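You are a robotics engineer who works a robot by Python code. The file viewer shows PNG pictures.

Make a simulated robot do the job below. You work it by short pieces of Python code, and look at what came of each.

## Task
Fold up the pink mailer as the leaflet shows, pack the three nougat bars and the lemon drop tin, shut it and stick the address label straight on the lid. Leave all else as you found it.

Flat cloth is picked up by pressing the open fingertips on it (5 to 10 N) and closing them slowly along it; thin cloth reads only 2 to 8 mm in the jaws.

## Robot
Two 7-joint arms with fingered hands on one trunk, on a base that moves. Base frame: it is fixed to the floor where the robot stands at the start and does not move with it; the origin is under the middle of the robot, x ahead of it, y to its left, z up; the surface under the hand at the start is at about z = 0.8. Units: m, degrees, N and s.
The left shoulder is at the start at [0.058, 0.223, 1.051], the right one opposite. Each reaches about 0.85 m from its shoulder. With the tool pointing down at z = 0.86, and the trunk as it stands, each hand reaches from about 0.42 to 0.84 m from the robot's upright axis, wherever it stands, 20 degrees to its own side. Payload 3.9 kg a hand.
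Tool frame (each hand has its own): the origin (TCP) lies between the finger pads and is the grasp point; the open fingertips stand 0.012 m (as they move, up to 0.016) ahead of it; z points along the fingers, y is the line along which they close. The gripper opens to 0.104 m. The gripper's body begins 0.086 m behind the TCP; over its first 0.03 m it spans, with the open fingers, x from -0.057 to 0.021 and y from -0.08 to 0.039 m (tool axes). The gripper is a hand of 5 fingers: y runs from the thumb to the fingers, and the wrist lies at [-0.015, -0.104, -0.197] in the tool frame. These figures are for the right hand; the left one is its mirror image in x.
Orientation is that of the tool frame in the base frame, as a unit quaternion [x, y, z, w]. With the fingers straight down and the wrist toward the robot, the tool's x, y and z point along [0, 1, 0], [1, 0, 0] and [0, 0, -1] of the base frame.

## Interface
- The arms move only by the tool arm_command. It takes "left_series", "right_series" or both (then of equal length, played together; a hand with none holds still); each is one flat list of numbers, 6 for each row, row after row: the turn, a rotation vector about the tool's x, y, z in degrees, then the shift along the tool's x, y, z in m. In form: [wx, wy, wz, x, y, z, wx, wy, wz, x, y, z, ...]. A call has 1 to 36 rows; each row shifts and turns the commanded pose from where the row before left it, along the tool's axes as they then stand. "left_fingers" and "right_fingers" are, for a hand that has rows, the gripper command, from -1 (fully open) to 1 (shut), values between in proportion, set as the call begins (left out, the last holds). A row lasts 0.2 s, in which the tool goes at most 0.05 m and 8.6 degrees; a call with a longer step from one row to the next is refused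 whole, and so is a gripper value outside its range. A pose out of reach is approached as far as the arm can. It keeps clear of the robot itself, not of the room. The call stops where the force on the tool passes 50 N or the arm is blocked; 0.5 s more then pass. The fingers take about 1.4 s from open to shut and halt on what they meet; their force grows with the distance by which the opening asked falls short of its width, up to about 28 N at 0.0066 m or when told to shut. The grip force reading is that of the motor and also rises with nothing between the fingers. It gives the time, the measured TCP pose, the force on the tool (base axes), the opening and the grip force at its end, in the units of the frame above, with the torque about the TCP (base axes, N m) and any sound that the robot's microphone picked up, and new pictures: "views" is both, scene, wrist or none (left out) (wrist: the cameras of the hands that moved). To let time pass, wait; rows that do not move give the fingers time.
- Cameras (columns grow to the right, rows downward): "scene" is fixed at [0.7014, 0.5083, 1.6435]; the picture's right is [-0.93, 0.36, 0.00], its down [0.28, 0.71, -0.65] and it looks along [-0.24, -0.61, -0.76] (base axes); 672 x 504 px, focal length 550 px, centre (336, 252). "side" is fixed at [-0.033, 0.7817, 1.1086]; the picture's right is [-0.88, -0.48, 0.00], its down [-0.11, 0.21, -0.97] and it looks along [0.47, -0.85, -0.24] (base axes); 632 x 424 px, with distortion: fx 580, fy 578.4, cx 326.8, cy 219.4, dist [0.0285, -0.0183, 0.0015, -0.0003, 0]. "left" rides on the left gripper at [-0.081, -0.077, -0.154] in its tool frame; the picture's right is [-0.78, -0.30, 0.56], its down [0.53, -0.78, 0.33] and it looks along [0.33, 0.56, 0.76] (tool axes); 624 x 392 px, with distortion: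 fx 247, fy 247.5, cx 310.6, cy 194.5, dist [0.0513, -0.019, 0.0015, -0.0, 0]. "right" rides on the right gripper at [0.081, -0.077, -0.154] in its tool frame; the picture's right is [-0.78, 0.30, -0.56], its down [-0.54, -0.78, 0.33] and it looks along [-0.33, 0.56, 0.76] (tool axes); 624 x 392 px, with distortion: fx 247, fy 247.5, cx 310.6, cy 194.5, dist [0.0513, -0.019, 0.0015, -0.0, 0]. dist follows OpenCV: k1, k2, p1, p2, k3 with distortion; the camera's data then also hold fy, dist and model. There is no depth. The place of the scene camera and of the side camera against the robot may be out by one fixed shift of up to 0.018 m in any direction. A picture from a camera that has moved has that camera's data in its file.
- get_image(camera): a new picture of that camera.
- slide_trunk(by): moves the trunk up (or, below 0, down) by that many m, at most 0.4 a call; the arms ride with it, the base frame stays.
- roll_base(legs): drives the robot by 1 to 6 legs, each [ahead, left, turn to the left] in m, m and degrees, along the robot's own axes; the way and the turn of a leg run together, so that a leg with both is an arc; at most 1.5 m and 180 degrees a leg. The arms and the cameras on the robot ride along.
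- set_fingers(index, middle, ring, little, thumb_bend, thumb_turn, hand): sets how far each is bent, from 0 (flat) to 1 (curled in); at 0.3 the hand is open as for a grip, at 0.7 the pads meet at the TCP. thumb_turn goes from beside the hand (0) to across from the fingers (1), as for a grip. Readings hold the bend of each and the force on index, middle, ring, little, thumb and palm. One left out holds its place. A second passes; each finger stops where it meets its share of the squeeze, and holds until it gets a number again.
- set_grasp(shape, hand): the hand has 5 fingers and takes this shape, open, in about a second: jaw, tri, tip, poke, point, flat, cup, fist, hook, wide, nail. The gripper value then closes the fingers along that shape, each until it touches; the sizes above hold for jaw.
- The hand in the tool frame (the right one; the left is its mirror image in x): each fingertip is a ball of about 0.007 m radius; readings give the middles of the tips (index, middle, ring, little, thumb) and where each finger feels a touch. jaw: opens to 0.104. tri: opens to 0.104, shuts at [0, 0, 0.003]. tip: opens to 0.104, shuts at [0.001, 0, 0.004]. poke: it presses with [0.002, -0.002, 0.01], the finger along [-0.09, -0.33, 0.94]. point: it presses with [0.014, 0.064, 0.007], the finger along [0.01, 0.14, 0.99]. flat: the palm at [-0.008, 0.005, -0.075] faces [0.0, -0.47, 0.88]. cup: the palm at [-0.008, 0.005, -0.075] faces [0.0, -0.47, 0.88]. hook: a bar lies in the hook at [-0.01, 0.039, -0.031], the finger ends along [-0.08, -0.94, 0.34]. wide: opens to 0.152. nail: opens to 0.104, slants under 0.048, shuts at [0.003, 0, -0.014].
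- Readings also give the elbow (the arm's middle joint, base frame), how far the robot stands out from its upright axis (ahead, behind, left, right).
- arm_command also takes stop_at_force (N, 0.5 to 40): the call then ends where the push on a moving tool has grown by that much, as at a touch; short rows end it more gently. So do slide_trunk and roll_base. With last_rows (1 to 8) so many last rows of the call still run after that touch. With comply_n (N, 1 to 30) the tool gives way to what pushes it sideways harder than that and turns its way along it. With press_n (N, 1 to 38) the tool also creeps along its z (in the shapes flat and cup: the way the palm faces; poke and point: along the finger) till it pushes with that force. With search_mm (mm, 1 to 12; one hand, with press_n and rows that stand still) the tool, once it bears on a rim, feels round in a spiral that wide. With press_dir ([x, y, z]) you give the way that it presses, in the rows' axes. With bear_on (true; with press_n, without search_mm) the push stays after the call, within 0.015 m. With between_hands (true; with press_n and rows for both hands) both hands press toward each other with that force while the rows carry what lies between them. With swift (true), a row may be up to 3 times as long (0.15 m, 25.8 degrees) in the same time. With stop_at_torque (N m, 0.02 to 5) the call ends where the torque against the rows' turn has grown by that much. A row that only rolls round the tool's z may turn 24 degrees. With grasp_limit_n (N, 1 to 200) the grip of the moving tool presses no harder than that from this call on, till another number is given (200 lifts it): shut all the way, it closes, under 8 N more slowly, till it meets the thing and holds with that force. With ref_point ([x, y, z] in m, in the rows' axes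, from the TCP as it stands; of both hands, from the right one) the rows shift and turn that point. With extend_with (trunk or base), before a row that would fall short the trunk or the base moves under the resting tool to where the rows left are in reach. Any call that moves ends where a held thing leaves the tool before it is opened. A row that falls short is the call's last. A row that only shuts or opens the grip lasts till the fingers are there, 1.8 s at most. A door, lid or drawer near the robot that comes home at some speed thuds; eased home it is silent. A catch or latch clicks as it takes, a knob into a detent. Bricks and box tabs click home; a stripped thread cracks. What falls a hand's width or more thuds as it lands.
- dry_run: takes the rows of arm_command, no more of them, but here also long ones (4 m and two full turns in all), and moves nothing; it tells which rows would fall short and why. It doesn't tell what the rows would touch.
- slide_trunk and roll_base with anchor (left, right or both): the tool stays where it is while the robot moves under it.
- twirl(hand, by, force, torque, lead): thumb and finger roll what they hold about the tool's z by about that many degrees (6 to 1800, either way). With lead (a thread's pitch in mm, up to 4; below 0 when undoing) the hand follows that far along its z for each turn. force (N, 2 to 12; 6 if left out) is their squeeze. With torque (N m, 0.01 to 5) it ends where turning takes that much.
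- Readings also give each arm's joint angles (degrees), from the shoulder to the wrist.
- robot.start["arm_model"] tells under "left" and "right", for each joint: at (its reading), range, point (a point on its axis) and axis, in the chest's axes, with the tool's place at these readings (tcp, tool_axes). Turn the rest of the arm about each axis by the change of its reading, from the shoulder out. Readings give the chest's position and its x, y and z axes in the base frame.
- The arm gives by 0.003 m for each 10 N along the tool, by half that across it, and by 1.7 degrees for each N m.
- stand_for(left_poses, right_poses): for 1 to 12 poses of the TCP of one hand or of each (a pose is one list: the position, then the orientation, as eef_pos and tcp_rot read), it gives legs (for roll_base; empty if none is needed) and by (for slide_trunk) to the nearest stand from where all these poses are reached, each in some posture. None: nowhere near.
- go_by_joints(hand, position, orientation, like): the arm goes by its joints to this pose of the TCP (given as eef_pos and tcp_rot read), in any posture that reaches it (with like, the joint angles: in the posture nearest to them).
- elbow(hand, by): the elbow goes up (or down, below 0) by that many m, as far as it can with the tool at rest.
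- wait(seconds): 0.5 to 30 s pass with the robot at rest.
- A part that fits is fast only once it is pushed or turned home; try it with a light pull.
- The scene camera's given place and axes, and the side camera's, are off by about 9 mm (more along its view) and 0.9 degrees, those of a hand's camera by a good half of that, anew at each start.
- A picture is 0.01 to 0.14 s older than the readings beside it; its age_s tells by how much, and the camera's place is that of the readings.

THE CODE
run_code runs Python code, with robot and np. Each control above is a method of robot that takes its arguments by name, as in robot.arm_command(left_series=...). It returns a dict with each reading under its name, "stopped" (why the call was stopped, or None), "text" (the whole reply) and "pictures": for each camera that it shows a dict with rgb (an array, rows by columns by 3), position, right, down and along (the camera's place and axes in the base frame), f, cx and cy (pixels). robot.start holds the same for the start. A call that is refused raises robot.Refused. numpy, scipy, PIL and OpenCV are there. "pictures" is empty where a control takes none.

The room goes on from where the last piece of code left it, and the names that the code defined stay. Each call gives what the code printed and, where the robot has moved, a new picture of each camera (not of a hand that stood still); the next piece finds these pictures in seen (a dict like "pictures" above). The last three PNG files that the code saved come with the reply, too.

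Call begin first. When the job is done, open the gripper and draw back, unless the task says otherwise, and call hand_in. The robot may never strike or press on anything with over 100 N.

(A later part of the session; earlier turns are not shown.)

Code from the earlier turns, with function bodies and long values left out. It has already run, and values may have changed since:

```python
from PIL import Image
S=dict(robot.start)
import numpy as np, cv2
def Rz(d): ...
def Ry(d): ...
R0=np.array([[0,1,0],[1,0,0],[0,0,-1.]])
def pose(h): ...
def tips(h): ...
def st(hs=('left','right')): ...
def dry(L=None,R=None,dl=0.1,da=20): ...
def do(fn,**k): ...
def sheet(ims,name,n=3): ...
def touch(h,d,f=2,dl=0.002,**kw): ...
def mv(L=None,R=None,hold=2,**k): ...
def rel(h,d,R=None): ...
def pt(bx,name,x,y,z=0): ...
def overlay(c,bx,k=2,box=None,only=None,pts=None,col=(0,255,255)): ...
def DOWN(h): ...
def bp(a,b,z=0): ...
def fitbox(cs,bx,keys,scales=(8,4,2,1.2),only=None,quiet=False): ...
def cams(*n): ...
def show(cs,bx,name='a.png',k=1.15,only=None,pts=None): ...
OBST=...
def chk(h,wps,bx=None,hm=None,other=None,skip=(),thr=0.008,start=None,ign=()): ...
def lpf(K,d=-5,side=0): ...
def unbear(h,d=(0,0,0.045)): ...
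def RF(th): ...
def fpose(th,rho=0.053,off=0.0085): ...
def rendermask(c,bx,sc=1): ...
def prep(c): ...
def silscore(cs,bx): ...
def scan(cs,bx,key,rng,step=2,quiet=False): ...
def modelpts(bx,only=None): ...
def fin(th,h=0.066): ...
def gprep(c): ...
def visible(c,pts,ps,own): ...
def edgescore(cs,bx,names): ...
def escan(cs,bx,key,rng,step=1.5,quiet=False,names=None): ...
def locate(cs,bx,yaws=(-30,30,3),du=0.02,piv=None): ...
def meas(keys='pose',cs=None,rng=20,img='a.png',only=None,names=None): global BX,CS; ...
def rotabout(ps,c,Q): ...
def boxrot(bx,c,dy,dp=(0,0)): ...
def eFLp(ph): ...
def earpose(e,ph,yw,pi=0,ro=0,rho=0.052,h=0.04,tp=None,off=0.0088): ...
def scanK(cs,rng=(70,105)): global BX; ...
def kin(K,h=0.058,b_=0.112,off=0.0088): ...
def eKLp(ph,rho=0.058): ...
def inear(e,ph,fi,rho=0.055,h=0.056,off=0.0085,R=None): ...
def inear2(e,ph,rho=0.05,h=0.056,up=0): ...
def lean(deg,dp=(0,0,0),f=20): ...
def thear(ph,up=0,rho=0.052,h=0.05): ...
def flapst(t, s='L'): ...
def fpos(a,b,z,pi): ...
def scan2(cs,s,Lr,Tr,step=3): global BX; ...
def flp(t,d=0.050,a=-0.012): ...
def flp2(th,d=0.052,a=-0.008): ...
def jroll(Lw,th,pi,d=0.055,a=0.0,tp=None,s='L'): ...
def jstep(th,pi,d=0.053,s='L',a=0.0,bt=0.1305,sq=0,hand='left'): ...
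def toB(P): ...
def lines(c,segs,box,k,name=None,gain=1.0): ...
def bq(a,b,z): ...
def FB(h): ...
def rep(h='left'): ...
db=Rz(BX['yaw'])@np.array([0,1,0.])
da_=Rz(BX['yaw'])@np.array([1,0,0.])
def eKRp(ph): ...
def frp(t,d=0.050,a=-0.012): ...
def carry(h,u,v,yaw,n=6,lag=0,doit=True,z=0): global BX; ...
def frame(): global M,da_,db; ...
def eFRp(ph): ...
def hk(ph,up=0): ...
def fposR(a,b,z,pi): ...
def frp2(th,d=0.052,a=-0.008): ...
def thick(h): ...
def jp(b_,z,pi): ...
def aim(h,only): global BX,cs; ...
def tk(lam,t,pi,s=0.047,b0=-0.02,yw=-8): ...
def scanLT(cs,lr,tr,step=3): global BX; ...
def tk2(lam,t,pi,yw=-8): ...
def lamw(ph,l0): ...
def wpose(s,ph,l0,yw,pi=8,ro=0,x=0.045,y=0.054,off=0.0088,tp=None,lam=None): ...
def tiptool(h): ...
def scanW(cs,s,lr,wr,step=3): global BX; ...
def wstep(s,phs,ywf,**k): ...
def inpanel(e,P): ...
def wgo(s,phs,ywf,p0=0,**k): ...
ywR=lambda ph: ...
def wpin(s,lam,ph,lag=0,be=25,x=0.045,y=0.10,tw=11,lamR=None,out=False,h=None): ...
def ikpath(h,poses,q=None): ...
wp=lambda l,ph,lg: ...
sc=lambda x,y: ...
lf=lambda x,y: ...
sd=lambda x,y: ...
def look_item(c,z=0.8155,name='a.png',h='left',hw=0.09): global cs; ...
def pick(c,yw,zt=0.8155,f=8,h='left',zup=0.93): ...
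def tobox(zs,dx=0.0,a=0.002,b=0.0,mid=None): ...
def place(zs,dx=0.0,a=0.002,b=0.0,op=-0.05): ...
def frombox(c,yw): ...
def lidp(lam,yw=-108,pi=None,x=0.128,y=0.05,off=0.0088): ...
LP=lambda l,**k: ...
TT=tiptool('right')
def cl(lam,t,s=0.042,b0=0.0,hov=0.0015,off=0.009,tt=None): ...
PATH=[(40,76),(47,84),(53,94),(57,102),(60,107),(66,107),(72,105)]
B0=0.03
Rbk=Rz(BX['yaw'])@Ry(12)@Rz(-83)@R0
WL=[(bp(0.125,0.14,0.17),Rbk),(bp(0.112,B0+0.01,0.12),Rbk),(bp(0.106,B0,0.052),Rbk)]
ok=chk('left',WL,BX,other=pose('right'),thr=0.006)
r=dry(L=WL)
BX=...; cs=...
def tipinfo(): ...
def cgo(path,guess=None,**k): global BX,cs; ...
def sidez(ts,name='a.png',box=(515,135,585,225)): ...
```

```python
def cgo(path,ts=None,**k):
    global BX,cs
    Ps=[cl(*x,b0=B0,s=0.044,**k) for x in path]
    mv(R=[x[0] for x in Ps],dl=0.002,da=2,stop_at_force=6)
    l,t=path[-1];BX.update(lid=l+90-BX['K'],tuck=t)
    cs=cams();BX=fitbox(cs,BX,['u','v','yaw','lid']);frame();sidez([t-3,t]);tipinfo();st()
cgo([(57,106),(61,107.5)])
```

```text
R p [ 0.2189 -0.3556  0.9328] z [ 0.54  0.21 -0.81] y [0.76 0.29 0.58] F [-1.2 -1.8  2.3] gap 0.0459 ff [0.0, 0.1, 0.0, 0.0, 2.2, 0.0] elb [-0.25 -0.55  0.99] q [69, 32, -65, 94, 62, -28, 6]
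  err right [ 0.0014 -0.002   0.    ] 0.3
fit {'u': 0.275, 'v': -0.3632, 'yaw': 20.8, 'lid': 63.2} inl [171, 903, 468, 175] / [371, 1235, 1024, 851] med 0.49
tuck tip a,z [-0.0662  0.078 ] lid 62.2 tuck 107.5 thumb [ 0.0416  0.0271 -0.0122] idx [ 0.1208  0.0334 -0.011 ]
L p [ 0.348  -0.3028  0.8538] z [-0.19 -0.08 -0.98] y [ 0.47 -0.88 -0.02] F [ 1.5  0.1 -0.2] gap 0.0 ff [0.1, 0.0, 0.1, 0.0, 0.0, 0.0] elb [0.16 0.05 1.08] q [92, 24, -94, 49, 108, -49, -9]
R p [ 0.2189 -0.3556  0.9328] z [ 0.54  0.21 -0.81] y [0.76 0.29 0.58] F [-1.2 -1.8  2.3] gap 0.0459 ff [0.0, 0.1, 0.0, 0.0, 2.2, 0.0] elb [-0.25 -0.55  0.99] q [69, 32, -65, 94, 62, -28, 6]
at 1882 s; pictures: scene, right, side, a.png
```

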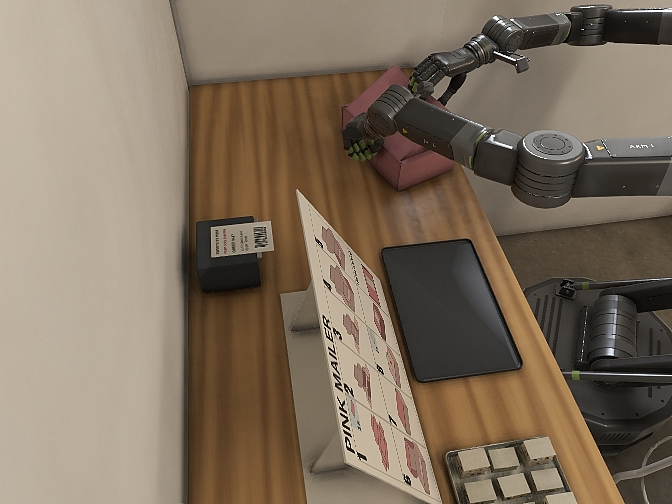

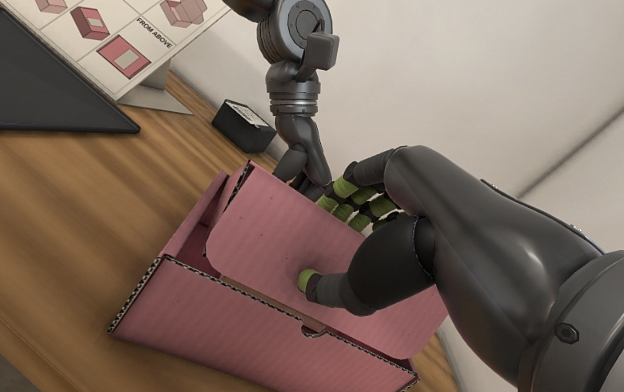

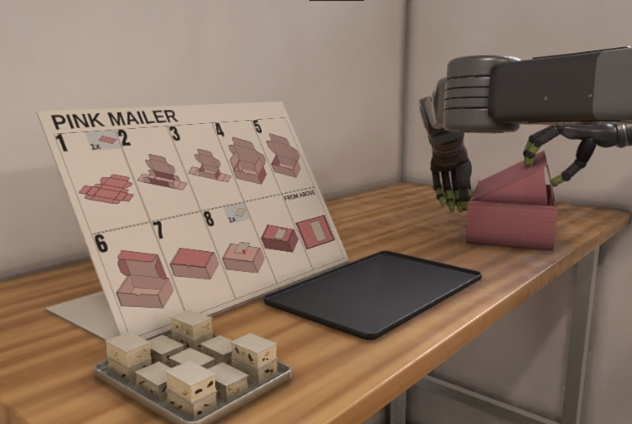

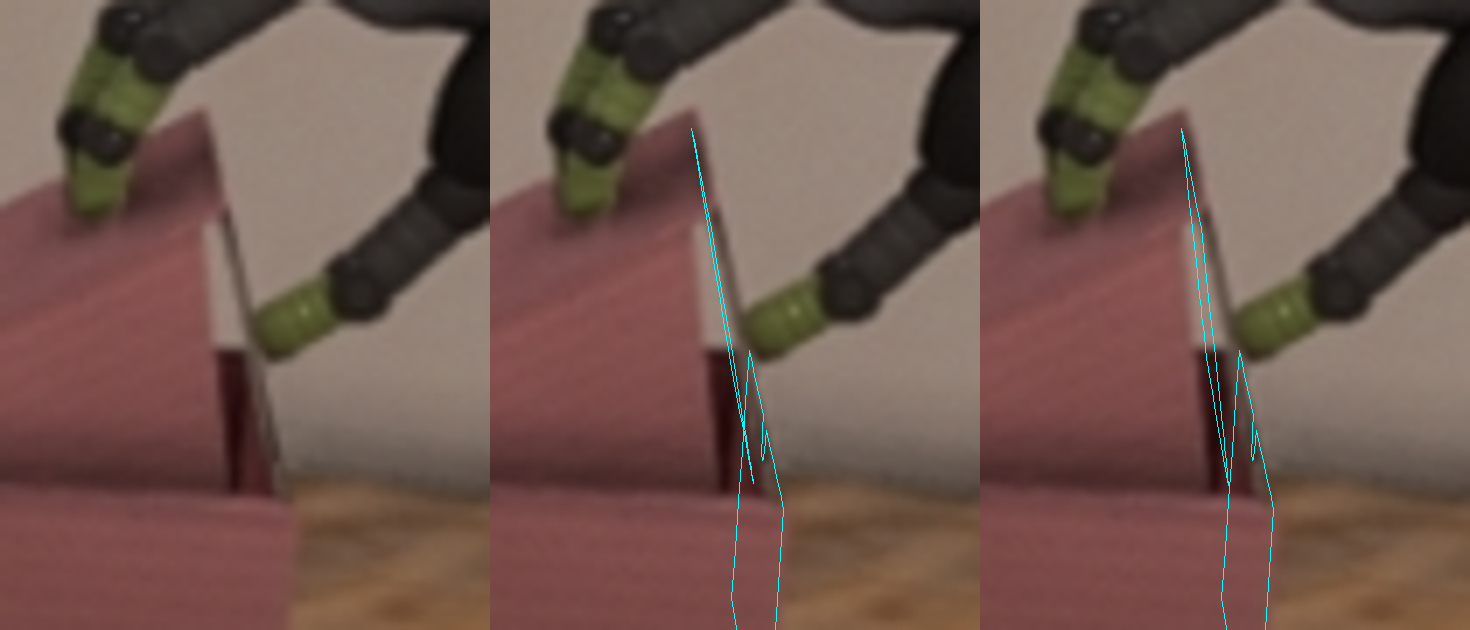

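```python
cgo([(60.5,108),(62.5,108)])
```

```text
R p [ 0.2187 -0.3509  0.9294] z [ 0.56  0.21 -0.8 ] y [0.75 0.29 0.6 ] F [-2.5 -2.7  2.5] gap 0.0464 ff [0.2, 0.1, 0.1, 0.0, 2.8, 0.1] elb [-0.25 -0.54  0.98] q [68, 31, -65, 94, 59, -27, 8]
fit {'u': 0.2745, 'v': -0.3638, 'yaw': 20.0, 'lid': 62.6} inl [171, 947, 508, 163] / [368, 1276, 814, 845] med 0.57
tuck tip a,z [-0.0656  0.0792] lid 61.6 tuck 108 thumb [ 0.045   0.0313 -0.0109] idx [ 0.1182  0.0378 -0.0079]
L p [ 0.3481 -0.3027  0.8538] z [-0.19 -0.08 -0.98] y [ 0.47 -0.88 -0.02] F [ 1.5  0.5 -0.3] gap 0.0 ff [0.0, 0.0, 0.0, 0.1, 0.0, 0.0] elb [0.16 0.05 1.08] q [92, 24, -94, 49, 108, -49, -9]
R p [ 0.2187 -0.3509  0.9294] z [ 0.56  0.21 -0.8 ] y [0.75 0.29 0.6 ] F [-2.5 -2.7  2.5] gap 0.0464 ff [0.2, 0.1, 0.1, 0.0, 2.8, 0.1] elb [-0.25 -0.54  0.98] q [68, 31, -65, 94, 59, -27, 8]
at 1884 s; pictures: scene, right, side, a.png
```

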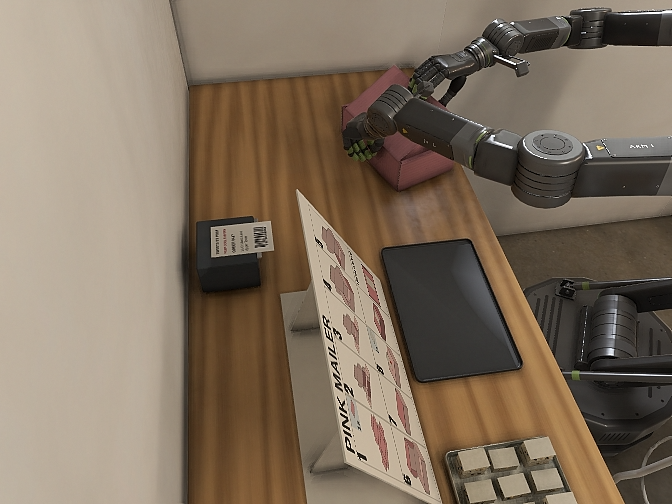

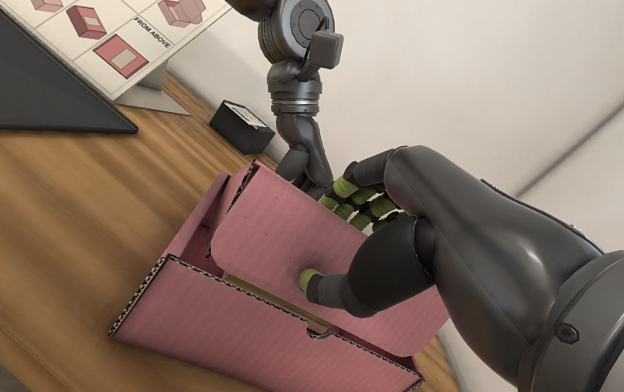

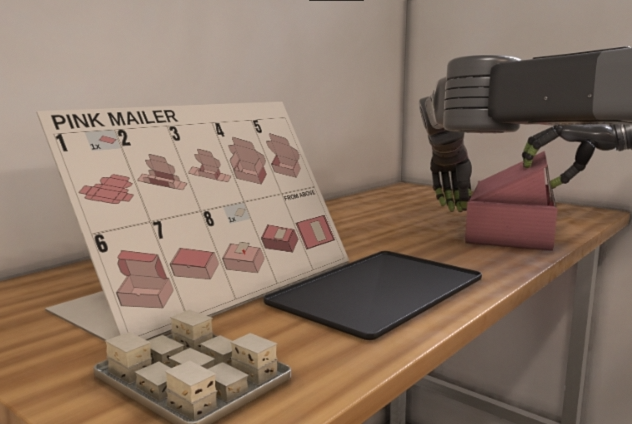

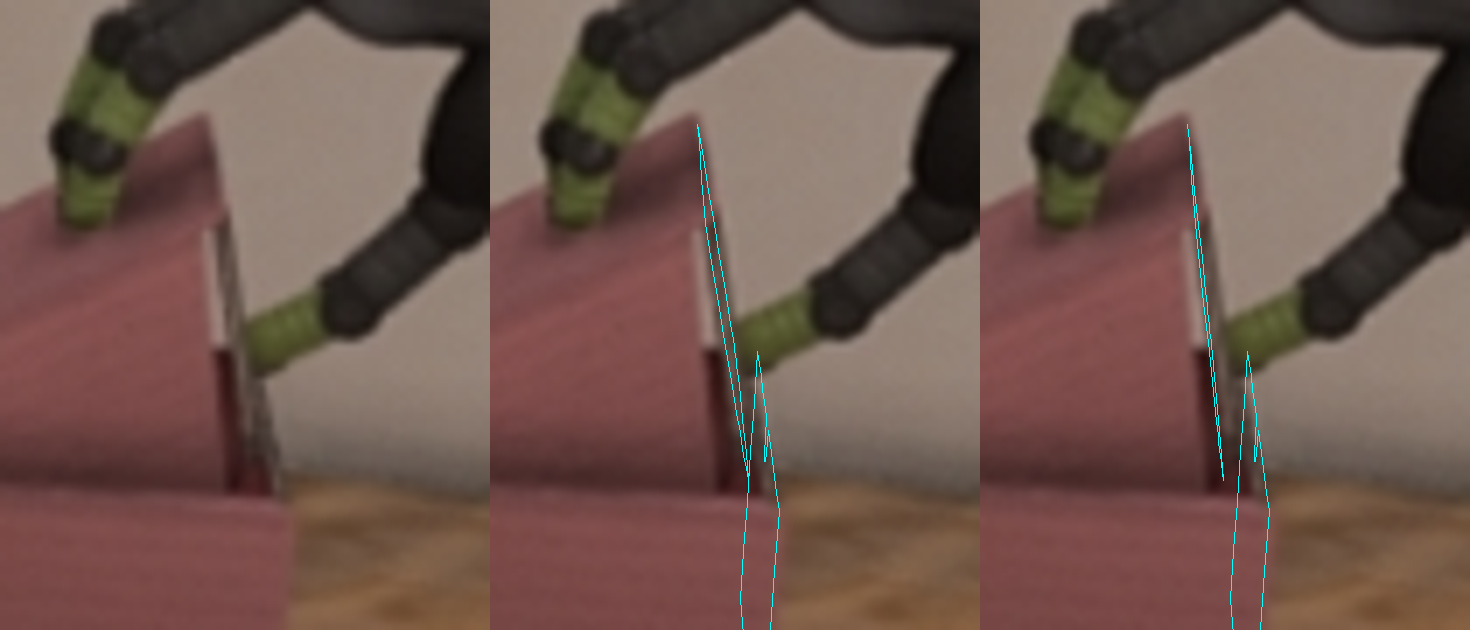

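```python
Ps=[cl(*x,b0=B0,s=0.044,hov=0) for x in [(65,108),(68,107.5)]]
mv(R=[x[0] for x in Ps],dl=0.002,da=2,stop_at_force=6)
BX.update(lid=68,tuck=105);cs=cams();BX=fitbox(cs,BX,['u','v','yaw','lid']);frame();sidez([102,105],name='b.png');tipinfo()
xl=inpanel('lid',tips('right')[0])[0];print(xl,Ps[-1][2],S['right_finger forces'])
def lidf(lam,pi,x=None,off=0.0075,y=None):
    b_=dict(BX,lid=lam+90-BX['K']);R=Rz(BX['yaw'])@Ry(pi)@R0
    P=pt(b_,'lid',xl if x is None else x,B0 if y is None else y,-off)
    return (P-R@np.r_[0,(TT[0,1:]+TT[1,1:])/2],R),b_
if BX['lid']+BX['K']-90>64.5:
    Ps=[lidf(*x) for x in ((68.5,-35),(70,-22),(74,-10))]
    mv(R=[x[0] for x in Ps],dl=0.002,da=2,stop_at_force=8)
    BX.update(lid=75,tuck=98);cs=cams();BX=fitbox(cs,BX,['u','v','yaw','lid']);frame();show(cs,BX,'a.png');tipinfo();st()
```

```text
R p [ 0.2175 -0.3529  0.9163] z [ 0.6   0.22 -0.77] y [0.72 0.26 0.64] F [-1.4 -0.2  2.4] gap 0.047 ff [0.4, 0.7, 0.0, 0.1, 2.0, 0.0] elb [-0.26 -0.54  0.96] q [64, 32, -64, 94, 55, -23, 9]
fit {'u': 0.276, 'v': -0.3636, 'yaw': 20.5, 'lid': 67.4} inl [188, 841, 588, 152] / [385, 1172, 915, 841] med 0.44
tuck tip a,z [-0.0689  0.0678] lid 66.4 tuck 105 thumb [ 0.0473  0.0313 -0.0083] idx [ 0.1158  0.0365 -0.0055]
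0.1158 -39.5 [0.4, 0.7, 0.0, 0.1, 2.0, 0.0]
R p [ 0.2074 -0.3564  0.9178] z [ 0.17  0.07 -0.98] y [0.92 0.34 0.18] F [1.9 0.9 1.7] gap 0.0464 ff [0.1, 1.4, 0.0, 0.0, 0.0, 0.0] elb [-0.2  -0.53  1.04] q [82, 25, -72, 85, 71, -54, 7]
fit {'u': 0.2755, 'v': -0.3636, 'yaw': 20.9, 'lid': 74.8} inl [185, 690, 669, 151] / [380, 707, 1165, 762] med 0.52
tuck tip a,z [-0.075   0.0495] lid 73.8 tuck 98 thumb [ 0.0167  0.0322 -0.0249] idx [ 0.1159  0.0371 -0.0062]
L p [ 0.3482 -0.3024  0.8537] z [-0.19 -0.08 -0.98] y [ 0.47 -0.88 -0.02] F [-0.1  0.6 -0.3] gap 0.0 ff [0.0, 0.1, 0.0, 0.0, 0.0, 0.0] elb [0.16 0.05 1.09] q [92, 24, -94, 49, 108, -49, -10]
R p [ 0.2074 -0.3564  0.9178] z [ 0.17  0.07 -0.98] y [0.92 0.34 0.18] F [1.9 0.9 1.7] gap 0.0464 ff [0.1, 1.4, 0.0, 0.0, 0.0, 0.0] elb [-0.2  -0.53  1.04] q [82, 25, -72, 85, 71, -54, 7]
at 1891 s; pictures: scene, right, side, b.png, a.png
```

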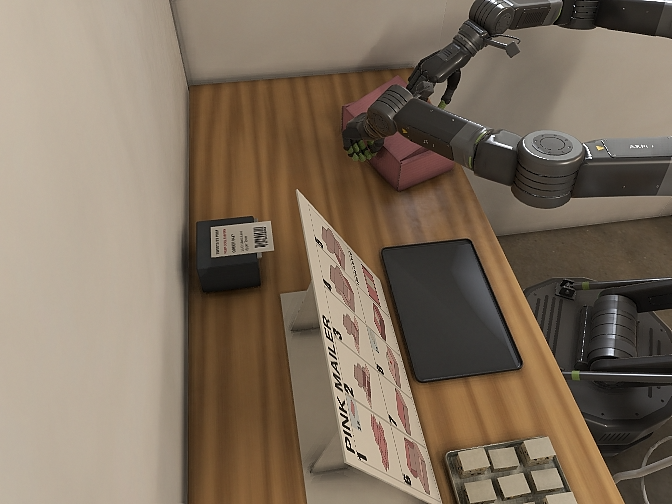

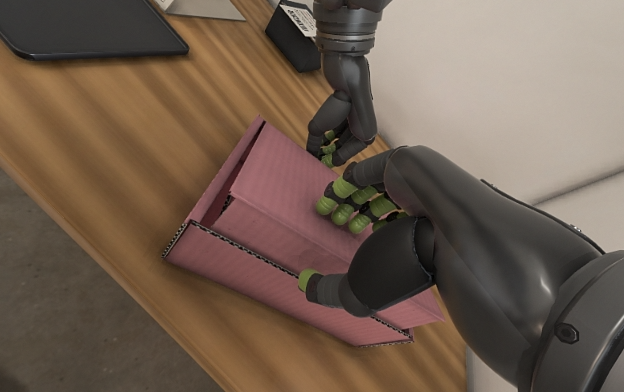

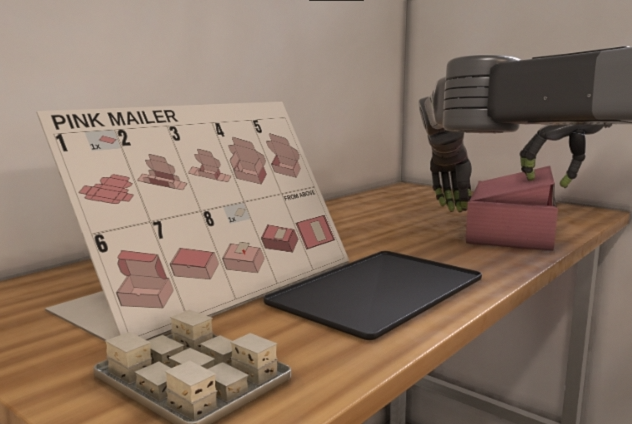

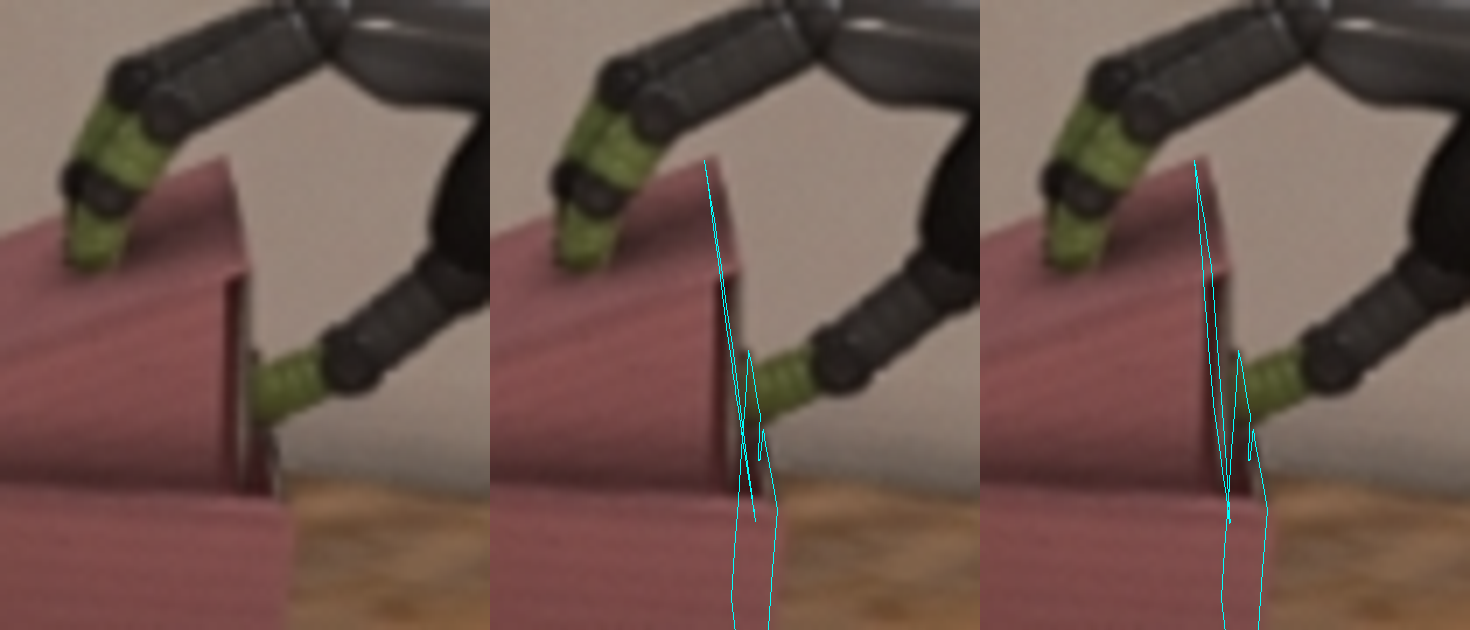

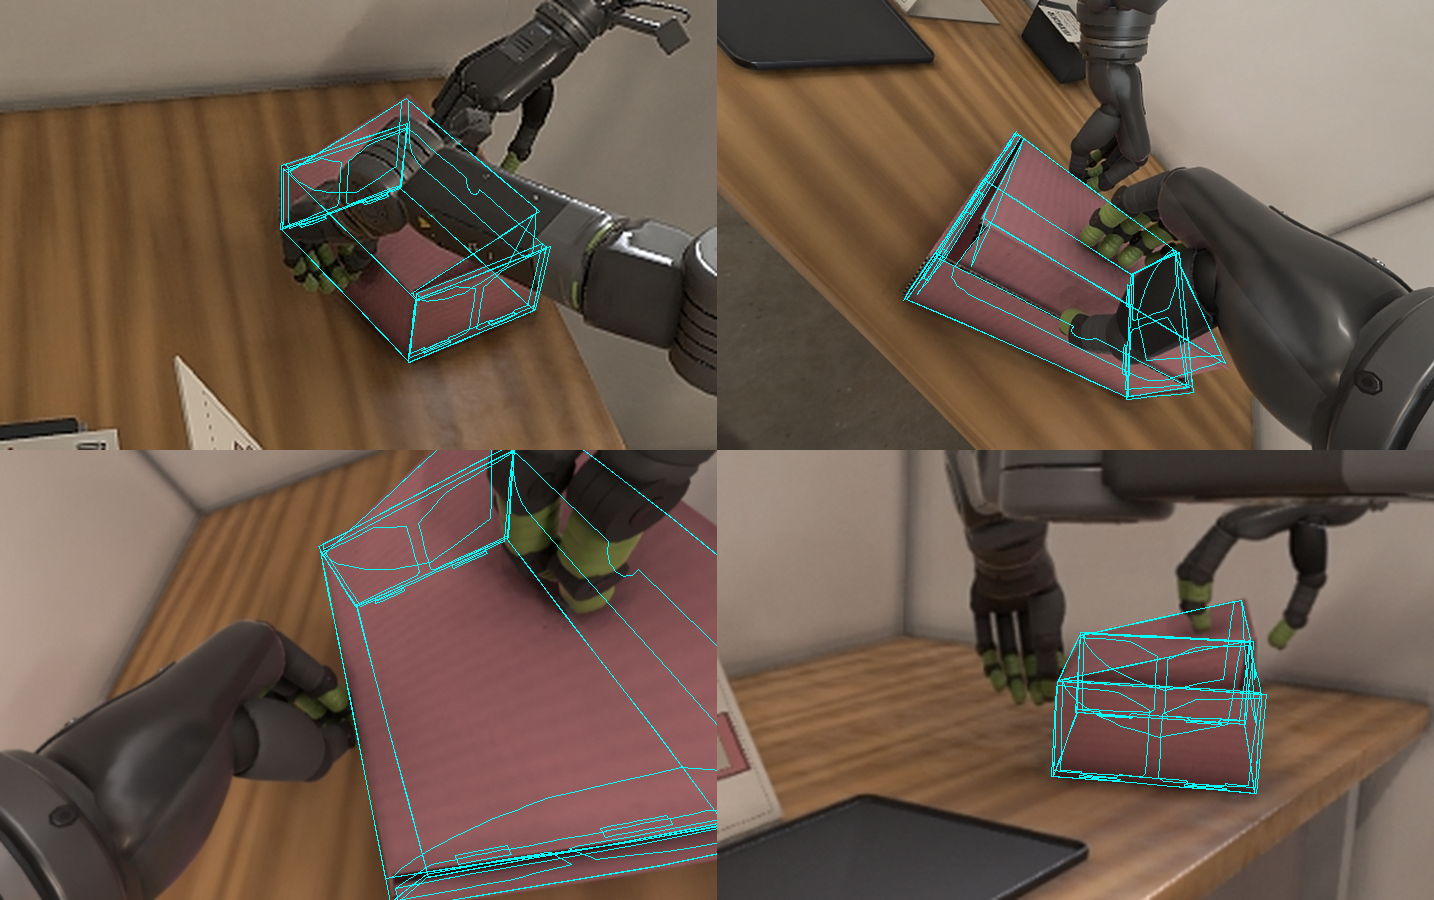

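```python
Ps=[lidf(*x) for x in ((79,-5),(84,-2),(88,0))]
mv(R=[x[0] for x in Ps],dl=0.002,da=2,stop_at_force=8)
r=touch('right',[0,0,-0.018],5,0.001);st();print(toB(tips('right')))
BX.update(lid=91,tuck=90);cs=cams();BX=fitbox(cs,BX,['u','v','yaw','lid']);frame();show(cs,BX,'a.png',only=['base','F','K','L','R','lid'])
```

```text
R p [ 0.2039 -0.3592  0.8973] z [ 0.  0. -1.] y [0.94 0.35 0.  ] F [-0.4 -0.1  2.2] gap 0.0455 ff [0.0, 2.1, 0.0, 0.0, 0.0, 0.1] elb [-0.17 -0.51  1.05] q [85, 20, -74, 78, 74, -62, 4]
STOPPED stopped in row 13 (right hand): the force on the tool changed by as much as was asked; the commanded pose now lies on the row's line, as far along as the tool got
L p [ 0.3481 -0.3025  0.8536] z [-0.19 -0.08 -0.98] y [ 0.47 -0.88 -0.02] F [ 0.8 -0.1  1.1] gap 0.0 ff [0.0, 0.1, 0.0, 0.1, 0.1, 0.0] elb [0.16 0.05 1.09] q [92, 24, -94, 49, 108, -49, -10]
R p [ 0.2048 -0.3588  0.8886] z [ 0.01  0.01 -1.  ] y [0.94 0.35 0.01] F [-0.2 -0.   1.7] gap 0.0445 ff [1.7, 0.1, 0.0, 0.1, 0.0, 0.0] elb [-0.17 -0.51  1.05] q [84, 20, -74, 78, 74, -61, 4]
[[-0.03494833  0.0358955   0.08322108]
 [-0.03390541  0.01969125  0.08337815]
 [-0.03489685  0.00238394  0.08651088]
 [-0.0330832  -0.0129661   0.09957943]
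 [-0.09597711  0.03079994  0.08397849]]
fit {'u': 0.2748, 'v': -0.3639, 'yaw': 20.7, 'lid': 90.6} inl [153, 637, 819, 136] / [352, 638, 1162, 760] med 0.37
at 1897 s; pictures: scene, right, side, a.png
```

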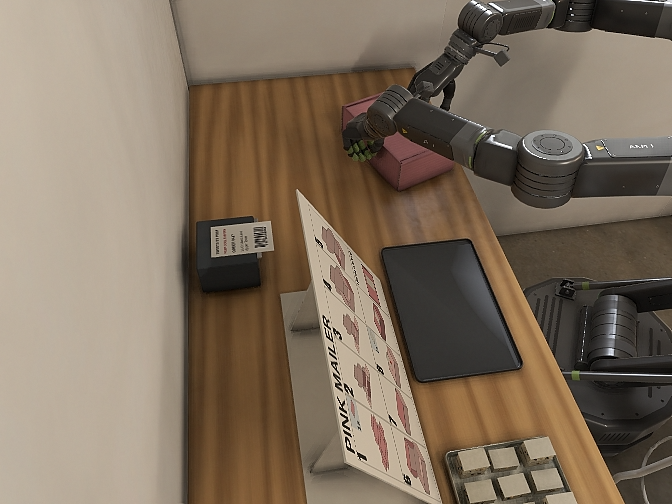

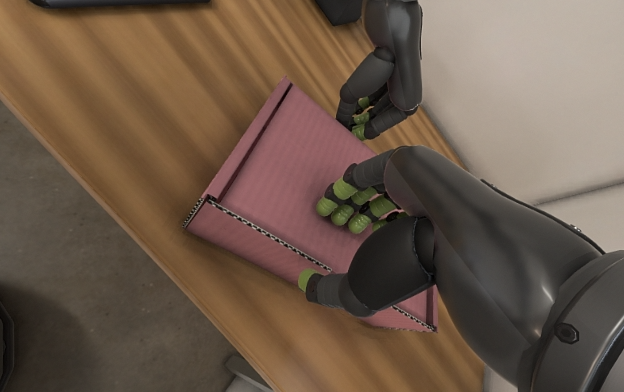

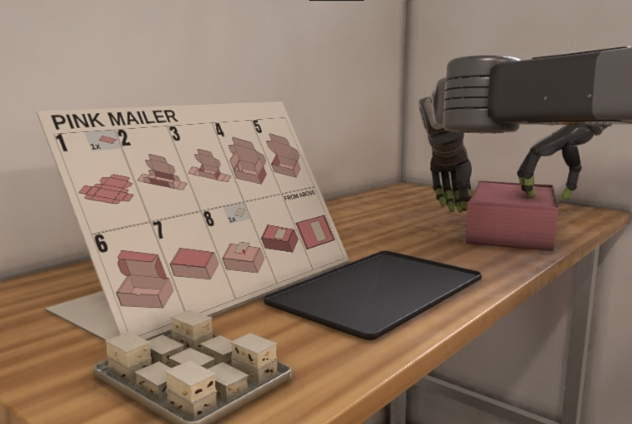

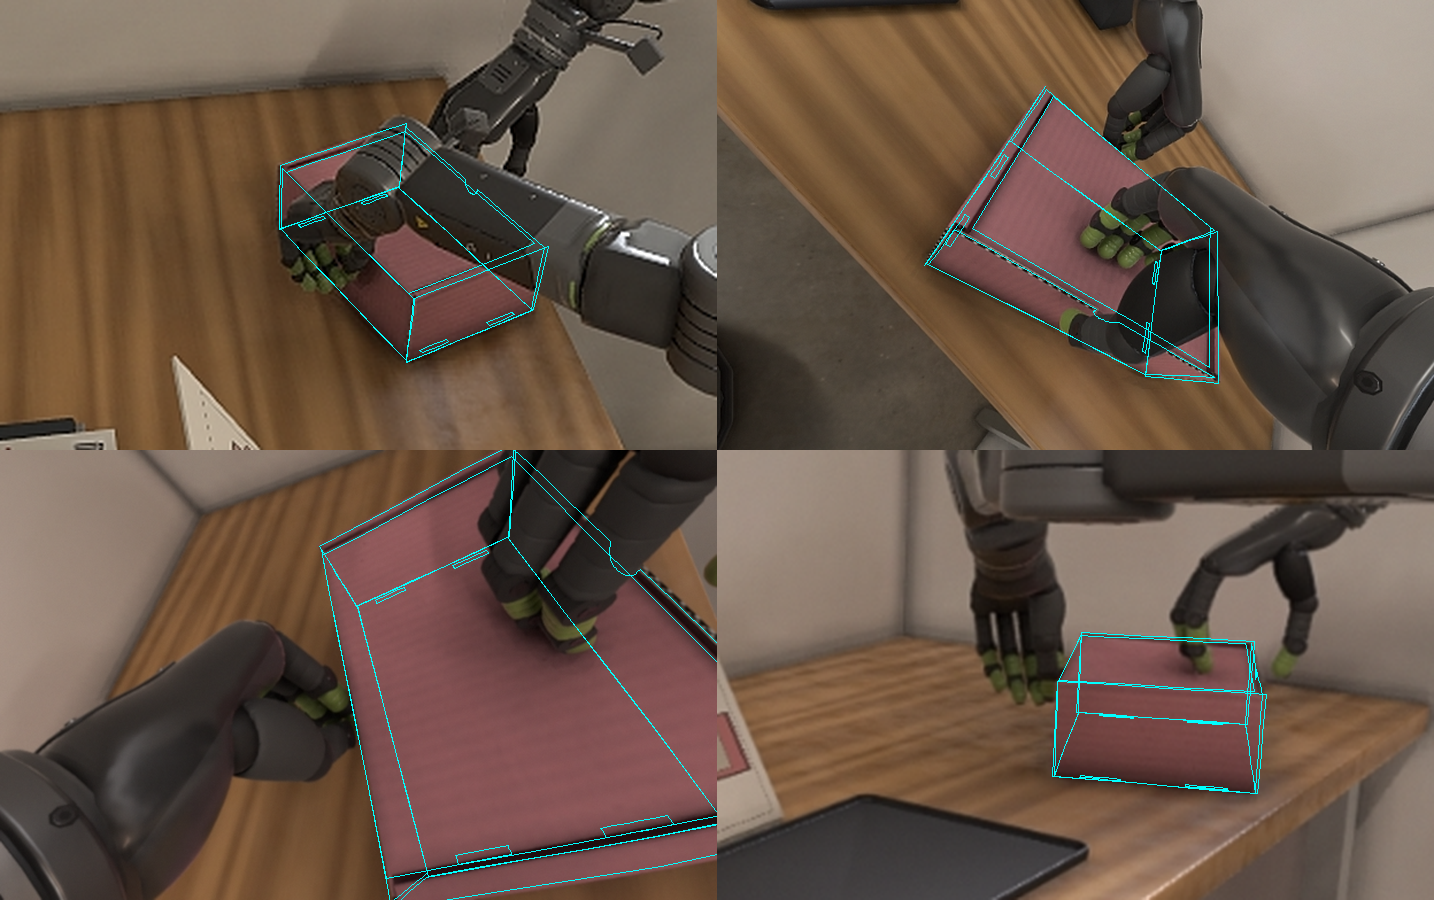

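```python
mv(R=rel('right',[0,0,0]),hold=5,press_n=7,press_dir=DOWN('right'),bear_on=True);print(toB(tips('right'))[:2])
p,R=pose('left')
WL=[(p+0.015*da_,R),(p+0.02*da_+0.03*db+[0,0,0.08],R),(np.array([0.33,-0.13,0.95]),Rz(-30)@Ry(-20)@R0)]
if chk('left',WL,BX,other=pose('right'),ign=('indexD','indexM','thumbD','thumbP','indexP')): mv(L=WL,dl=0.012,da=4)
do('wait',seconds=30);st()
p,R=pose('right')
mv(R=[(p+[0,0,0.04],R)],dl=0.002,quiet=True)
mv(R=[(bp(-0.17,-0.06,0.12),Rz(BX['yaw']-5)@Ry(-30)@R0)],dl=0.012,da=4)
BX.update(lid=88);cs=cams();BX=fitbox(cs,BX,['u','v','yaw','lid']);frame()
def zoomside(name='b.png'):
    box=(455,160,575,260);a=Image.fromarray(cs[3]['rgb']).crop(box).resize((840,700),Image.BICUBIC)
    b=Image.fromarray(cs[0]['rgb']).crop((330,75,480,200)).resize((840,700),Image.BICUBIC);sheet([a,b],name,2)
zoomside()
```

```text
R p [ 0.2044 -0.3594  0.8894] z [ 0.  0. -1.] y [0.93 0.36 0.01] F [-1.3  1.8  8.5] gap 0.0456 ff [7.8, 0.1, 0.1, 0.1, 0.0, 0.0] elb [-0.17 -0.52  1.05] q [84, 20, -74, 78, 74, -61, 4]
[[-0.03527523  0.03530198  0.08398426]
 [-0.03375954  0.0192033   0.08405592]]
chk left ok
L p [ 0.3283 -0.131   0.9504] z [ 0.3  -0.17 -0.94] y [ 0.81 -0.47  0.34] F [-0.2 -0.2  0. ] gap 0.0 ff [0.1, 0.0, 0.1, 0.0, 0.0, 0.1] elb [0.12 0.26 1.14] q [106, 61, -105, 113, 38, -54, 73]
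  err left [-0.0017 -0.001   0.0004] 0.2
L p [ 0.3283 -0.131   0.9504] z [ 0.3  -0.17 -0.94] y [ 0.81 -0.47  0.34] F [0.4 0.5 0.7] gap 0.0 ff [0.0, 0.0, 0.0, 0.0, 0.0, 0.0] elb [0.12 0.26 1.14] q [106, 61, -105, 113, 38, -54, 73]
R p [ 0.2042 -0.3595  0.8892] z [ 0.01  0.   -1.  ] y [0.94 0.35 0.01] F [-0.4 -0.1  6.5] gap 0.0465 ff [6.0, 0.2, 0.0, 0.0, 0.0, 0.0] elb [-0.17 -0.51  1.05] q [83, 20, -74, 77, 74, -61, 3]
R p [ 0.1375 -0.4793  0.9211] z [ 0.48  0.13 -0.87] y [0.83 0.24 0.5 ] F [ 0.2 -0.3 -0.2] gap 0.0465 ff [0.0, 0.0, 0.0, 0.0, 0.1, 0.1] elb [-0.34 -0.58  1.01] q [65, 49, -61, 97, 80, -30, -10]
fit {'u': 0.2758, 'v': -0.364, 'yaw': 20.4, 'lid': 87.6} inl [186, 597, 297, 172] / [358, 597, 454, 813] med 0.35
at 1942 s; pictures: scene, right, left, side, b.png
```

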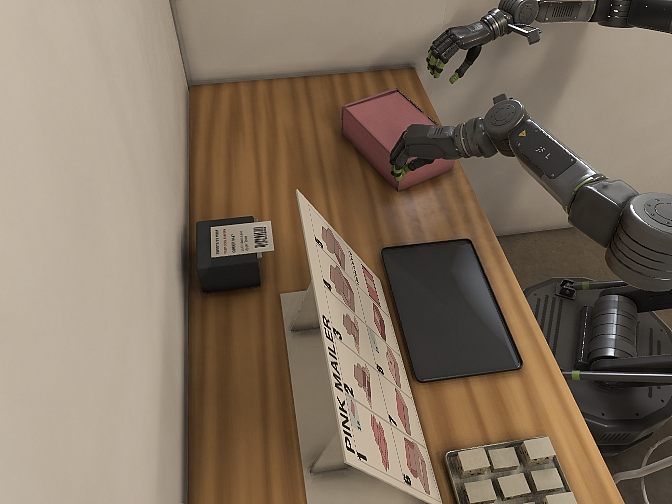

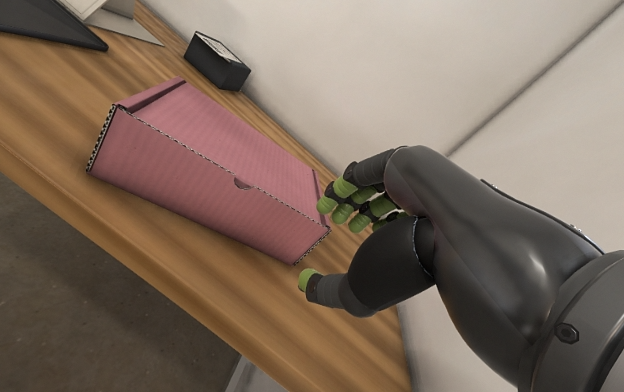

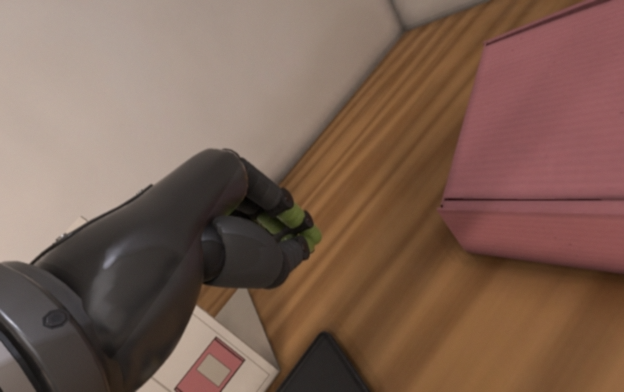

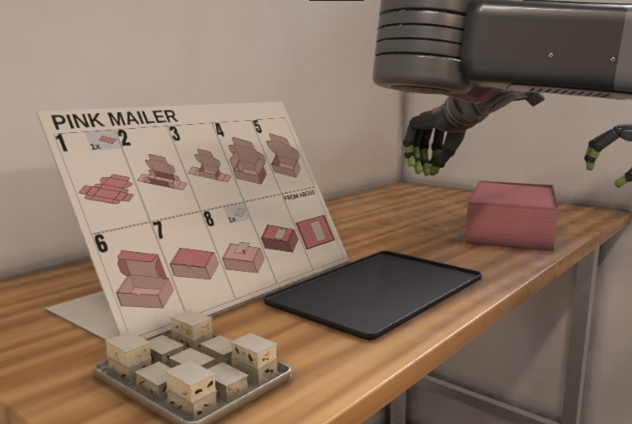

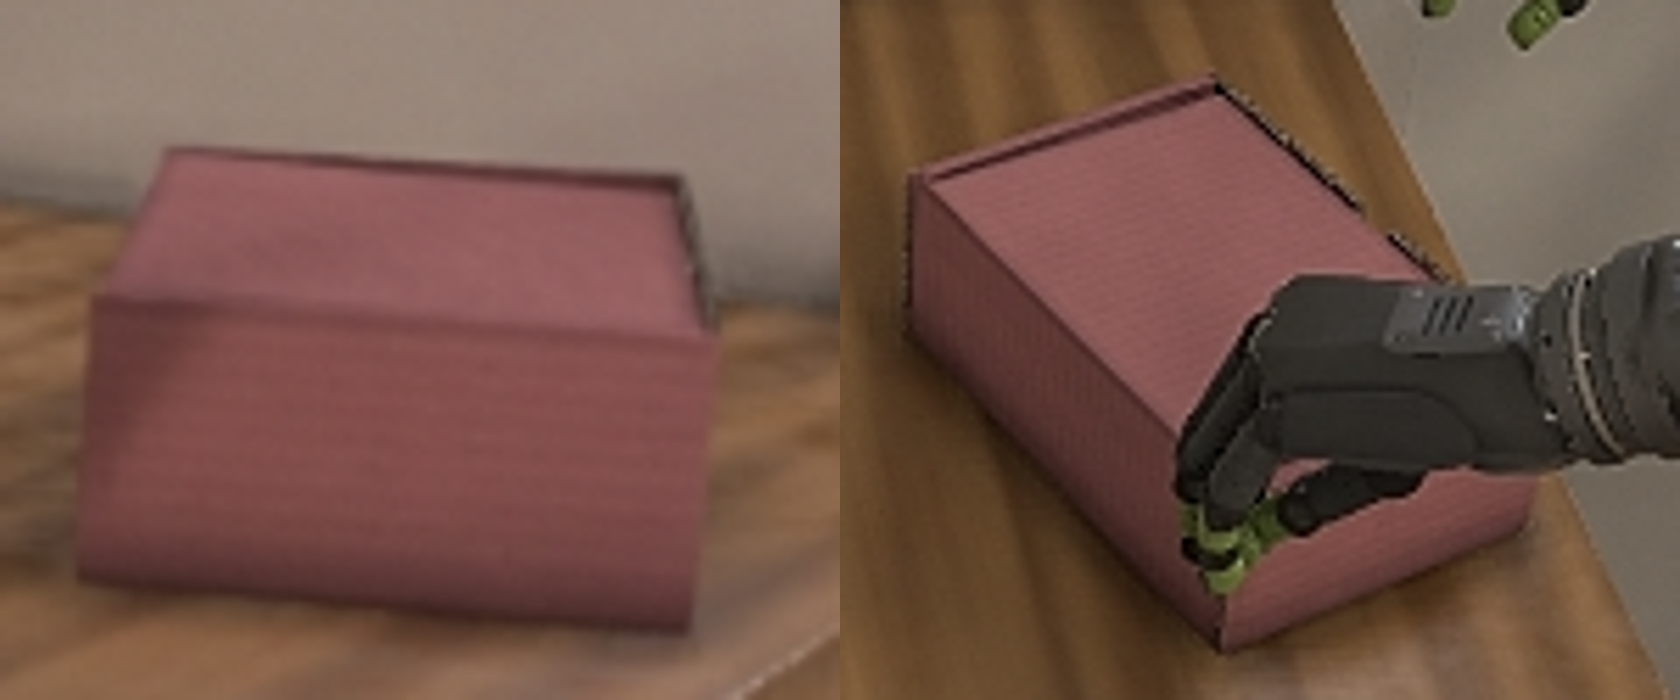

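```python
BX.update(lid=92+90-BX['K'],tuck=89)
OBST['leaf2']=([0.455,0.008,0.92],[0.6,0.43,1.0]);OBST['leaf3']=([0.505,0.008,1.0],[0.6,0.43,1.075])
WL=[(np.array([0.40,-0.10,0.96]),Rz(-5)@Ry(-25)@R0),(np.array([0.53,-0.075,0.975]),Rz(0)@Ry(-30)@R0)]
ok=chk('left',WL,BX,other=pose('right'),thr=0.012);r=dry(L=WL)
if ok and 'fall short' not in r['text']:
    mv(L=WL,dl=0.012,da=4)
cs=cams()
a=Image.fromarray(cs[2]['rgb']).resize((1248,784),Image.LANCZOS);a.save('a.png')
b=Image.fromarray(cs[0]['rgb']).crop((180,200,300,305)).resize((840,735),Image.LANCZOS)
c_=Image.fromarray(cs[3]['rgb']).crop((205,190,345,295)).resize((840,630),Image.LANCZOS);sheet([b,c_],'b.png',2)
```

```text
chk left ok
every row is in reach
left fingertips at the last pose, as now bent (base frame): [[0.512, -0.176, 0.974], [0.512, -0.158, 0.973], [0.516, -0.143, 0.977], [0.515, -0.126, 0.988], [0.508, -0.168, 0.975]]
L p [ 0.5311 -0.0732  0.9743] z [ 0.5  -0.01 -0.86] y [0.86 0.   0.5 ] F [-0.3  0.3 -0.2] gap 0.0 ff [0.0, 0.0, 0.0, 0.0, 0.2, 0.2] elb [0.16 0.18 1.13] q [101, 48, -103, 74, 29, -56, 84]
  err left [ 0.0011  0.0018 -0.0007] 0.5
at 1947 s; pictures: scene, left, side, a.png, b.png
```

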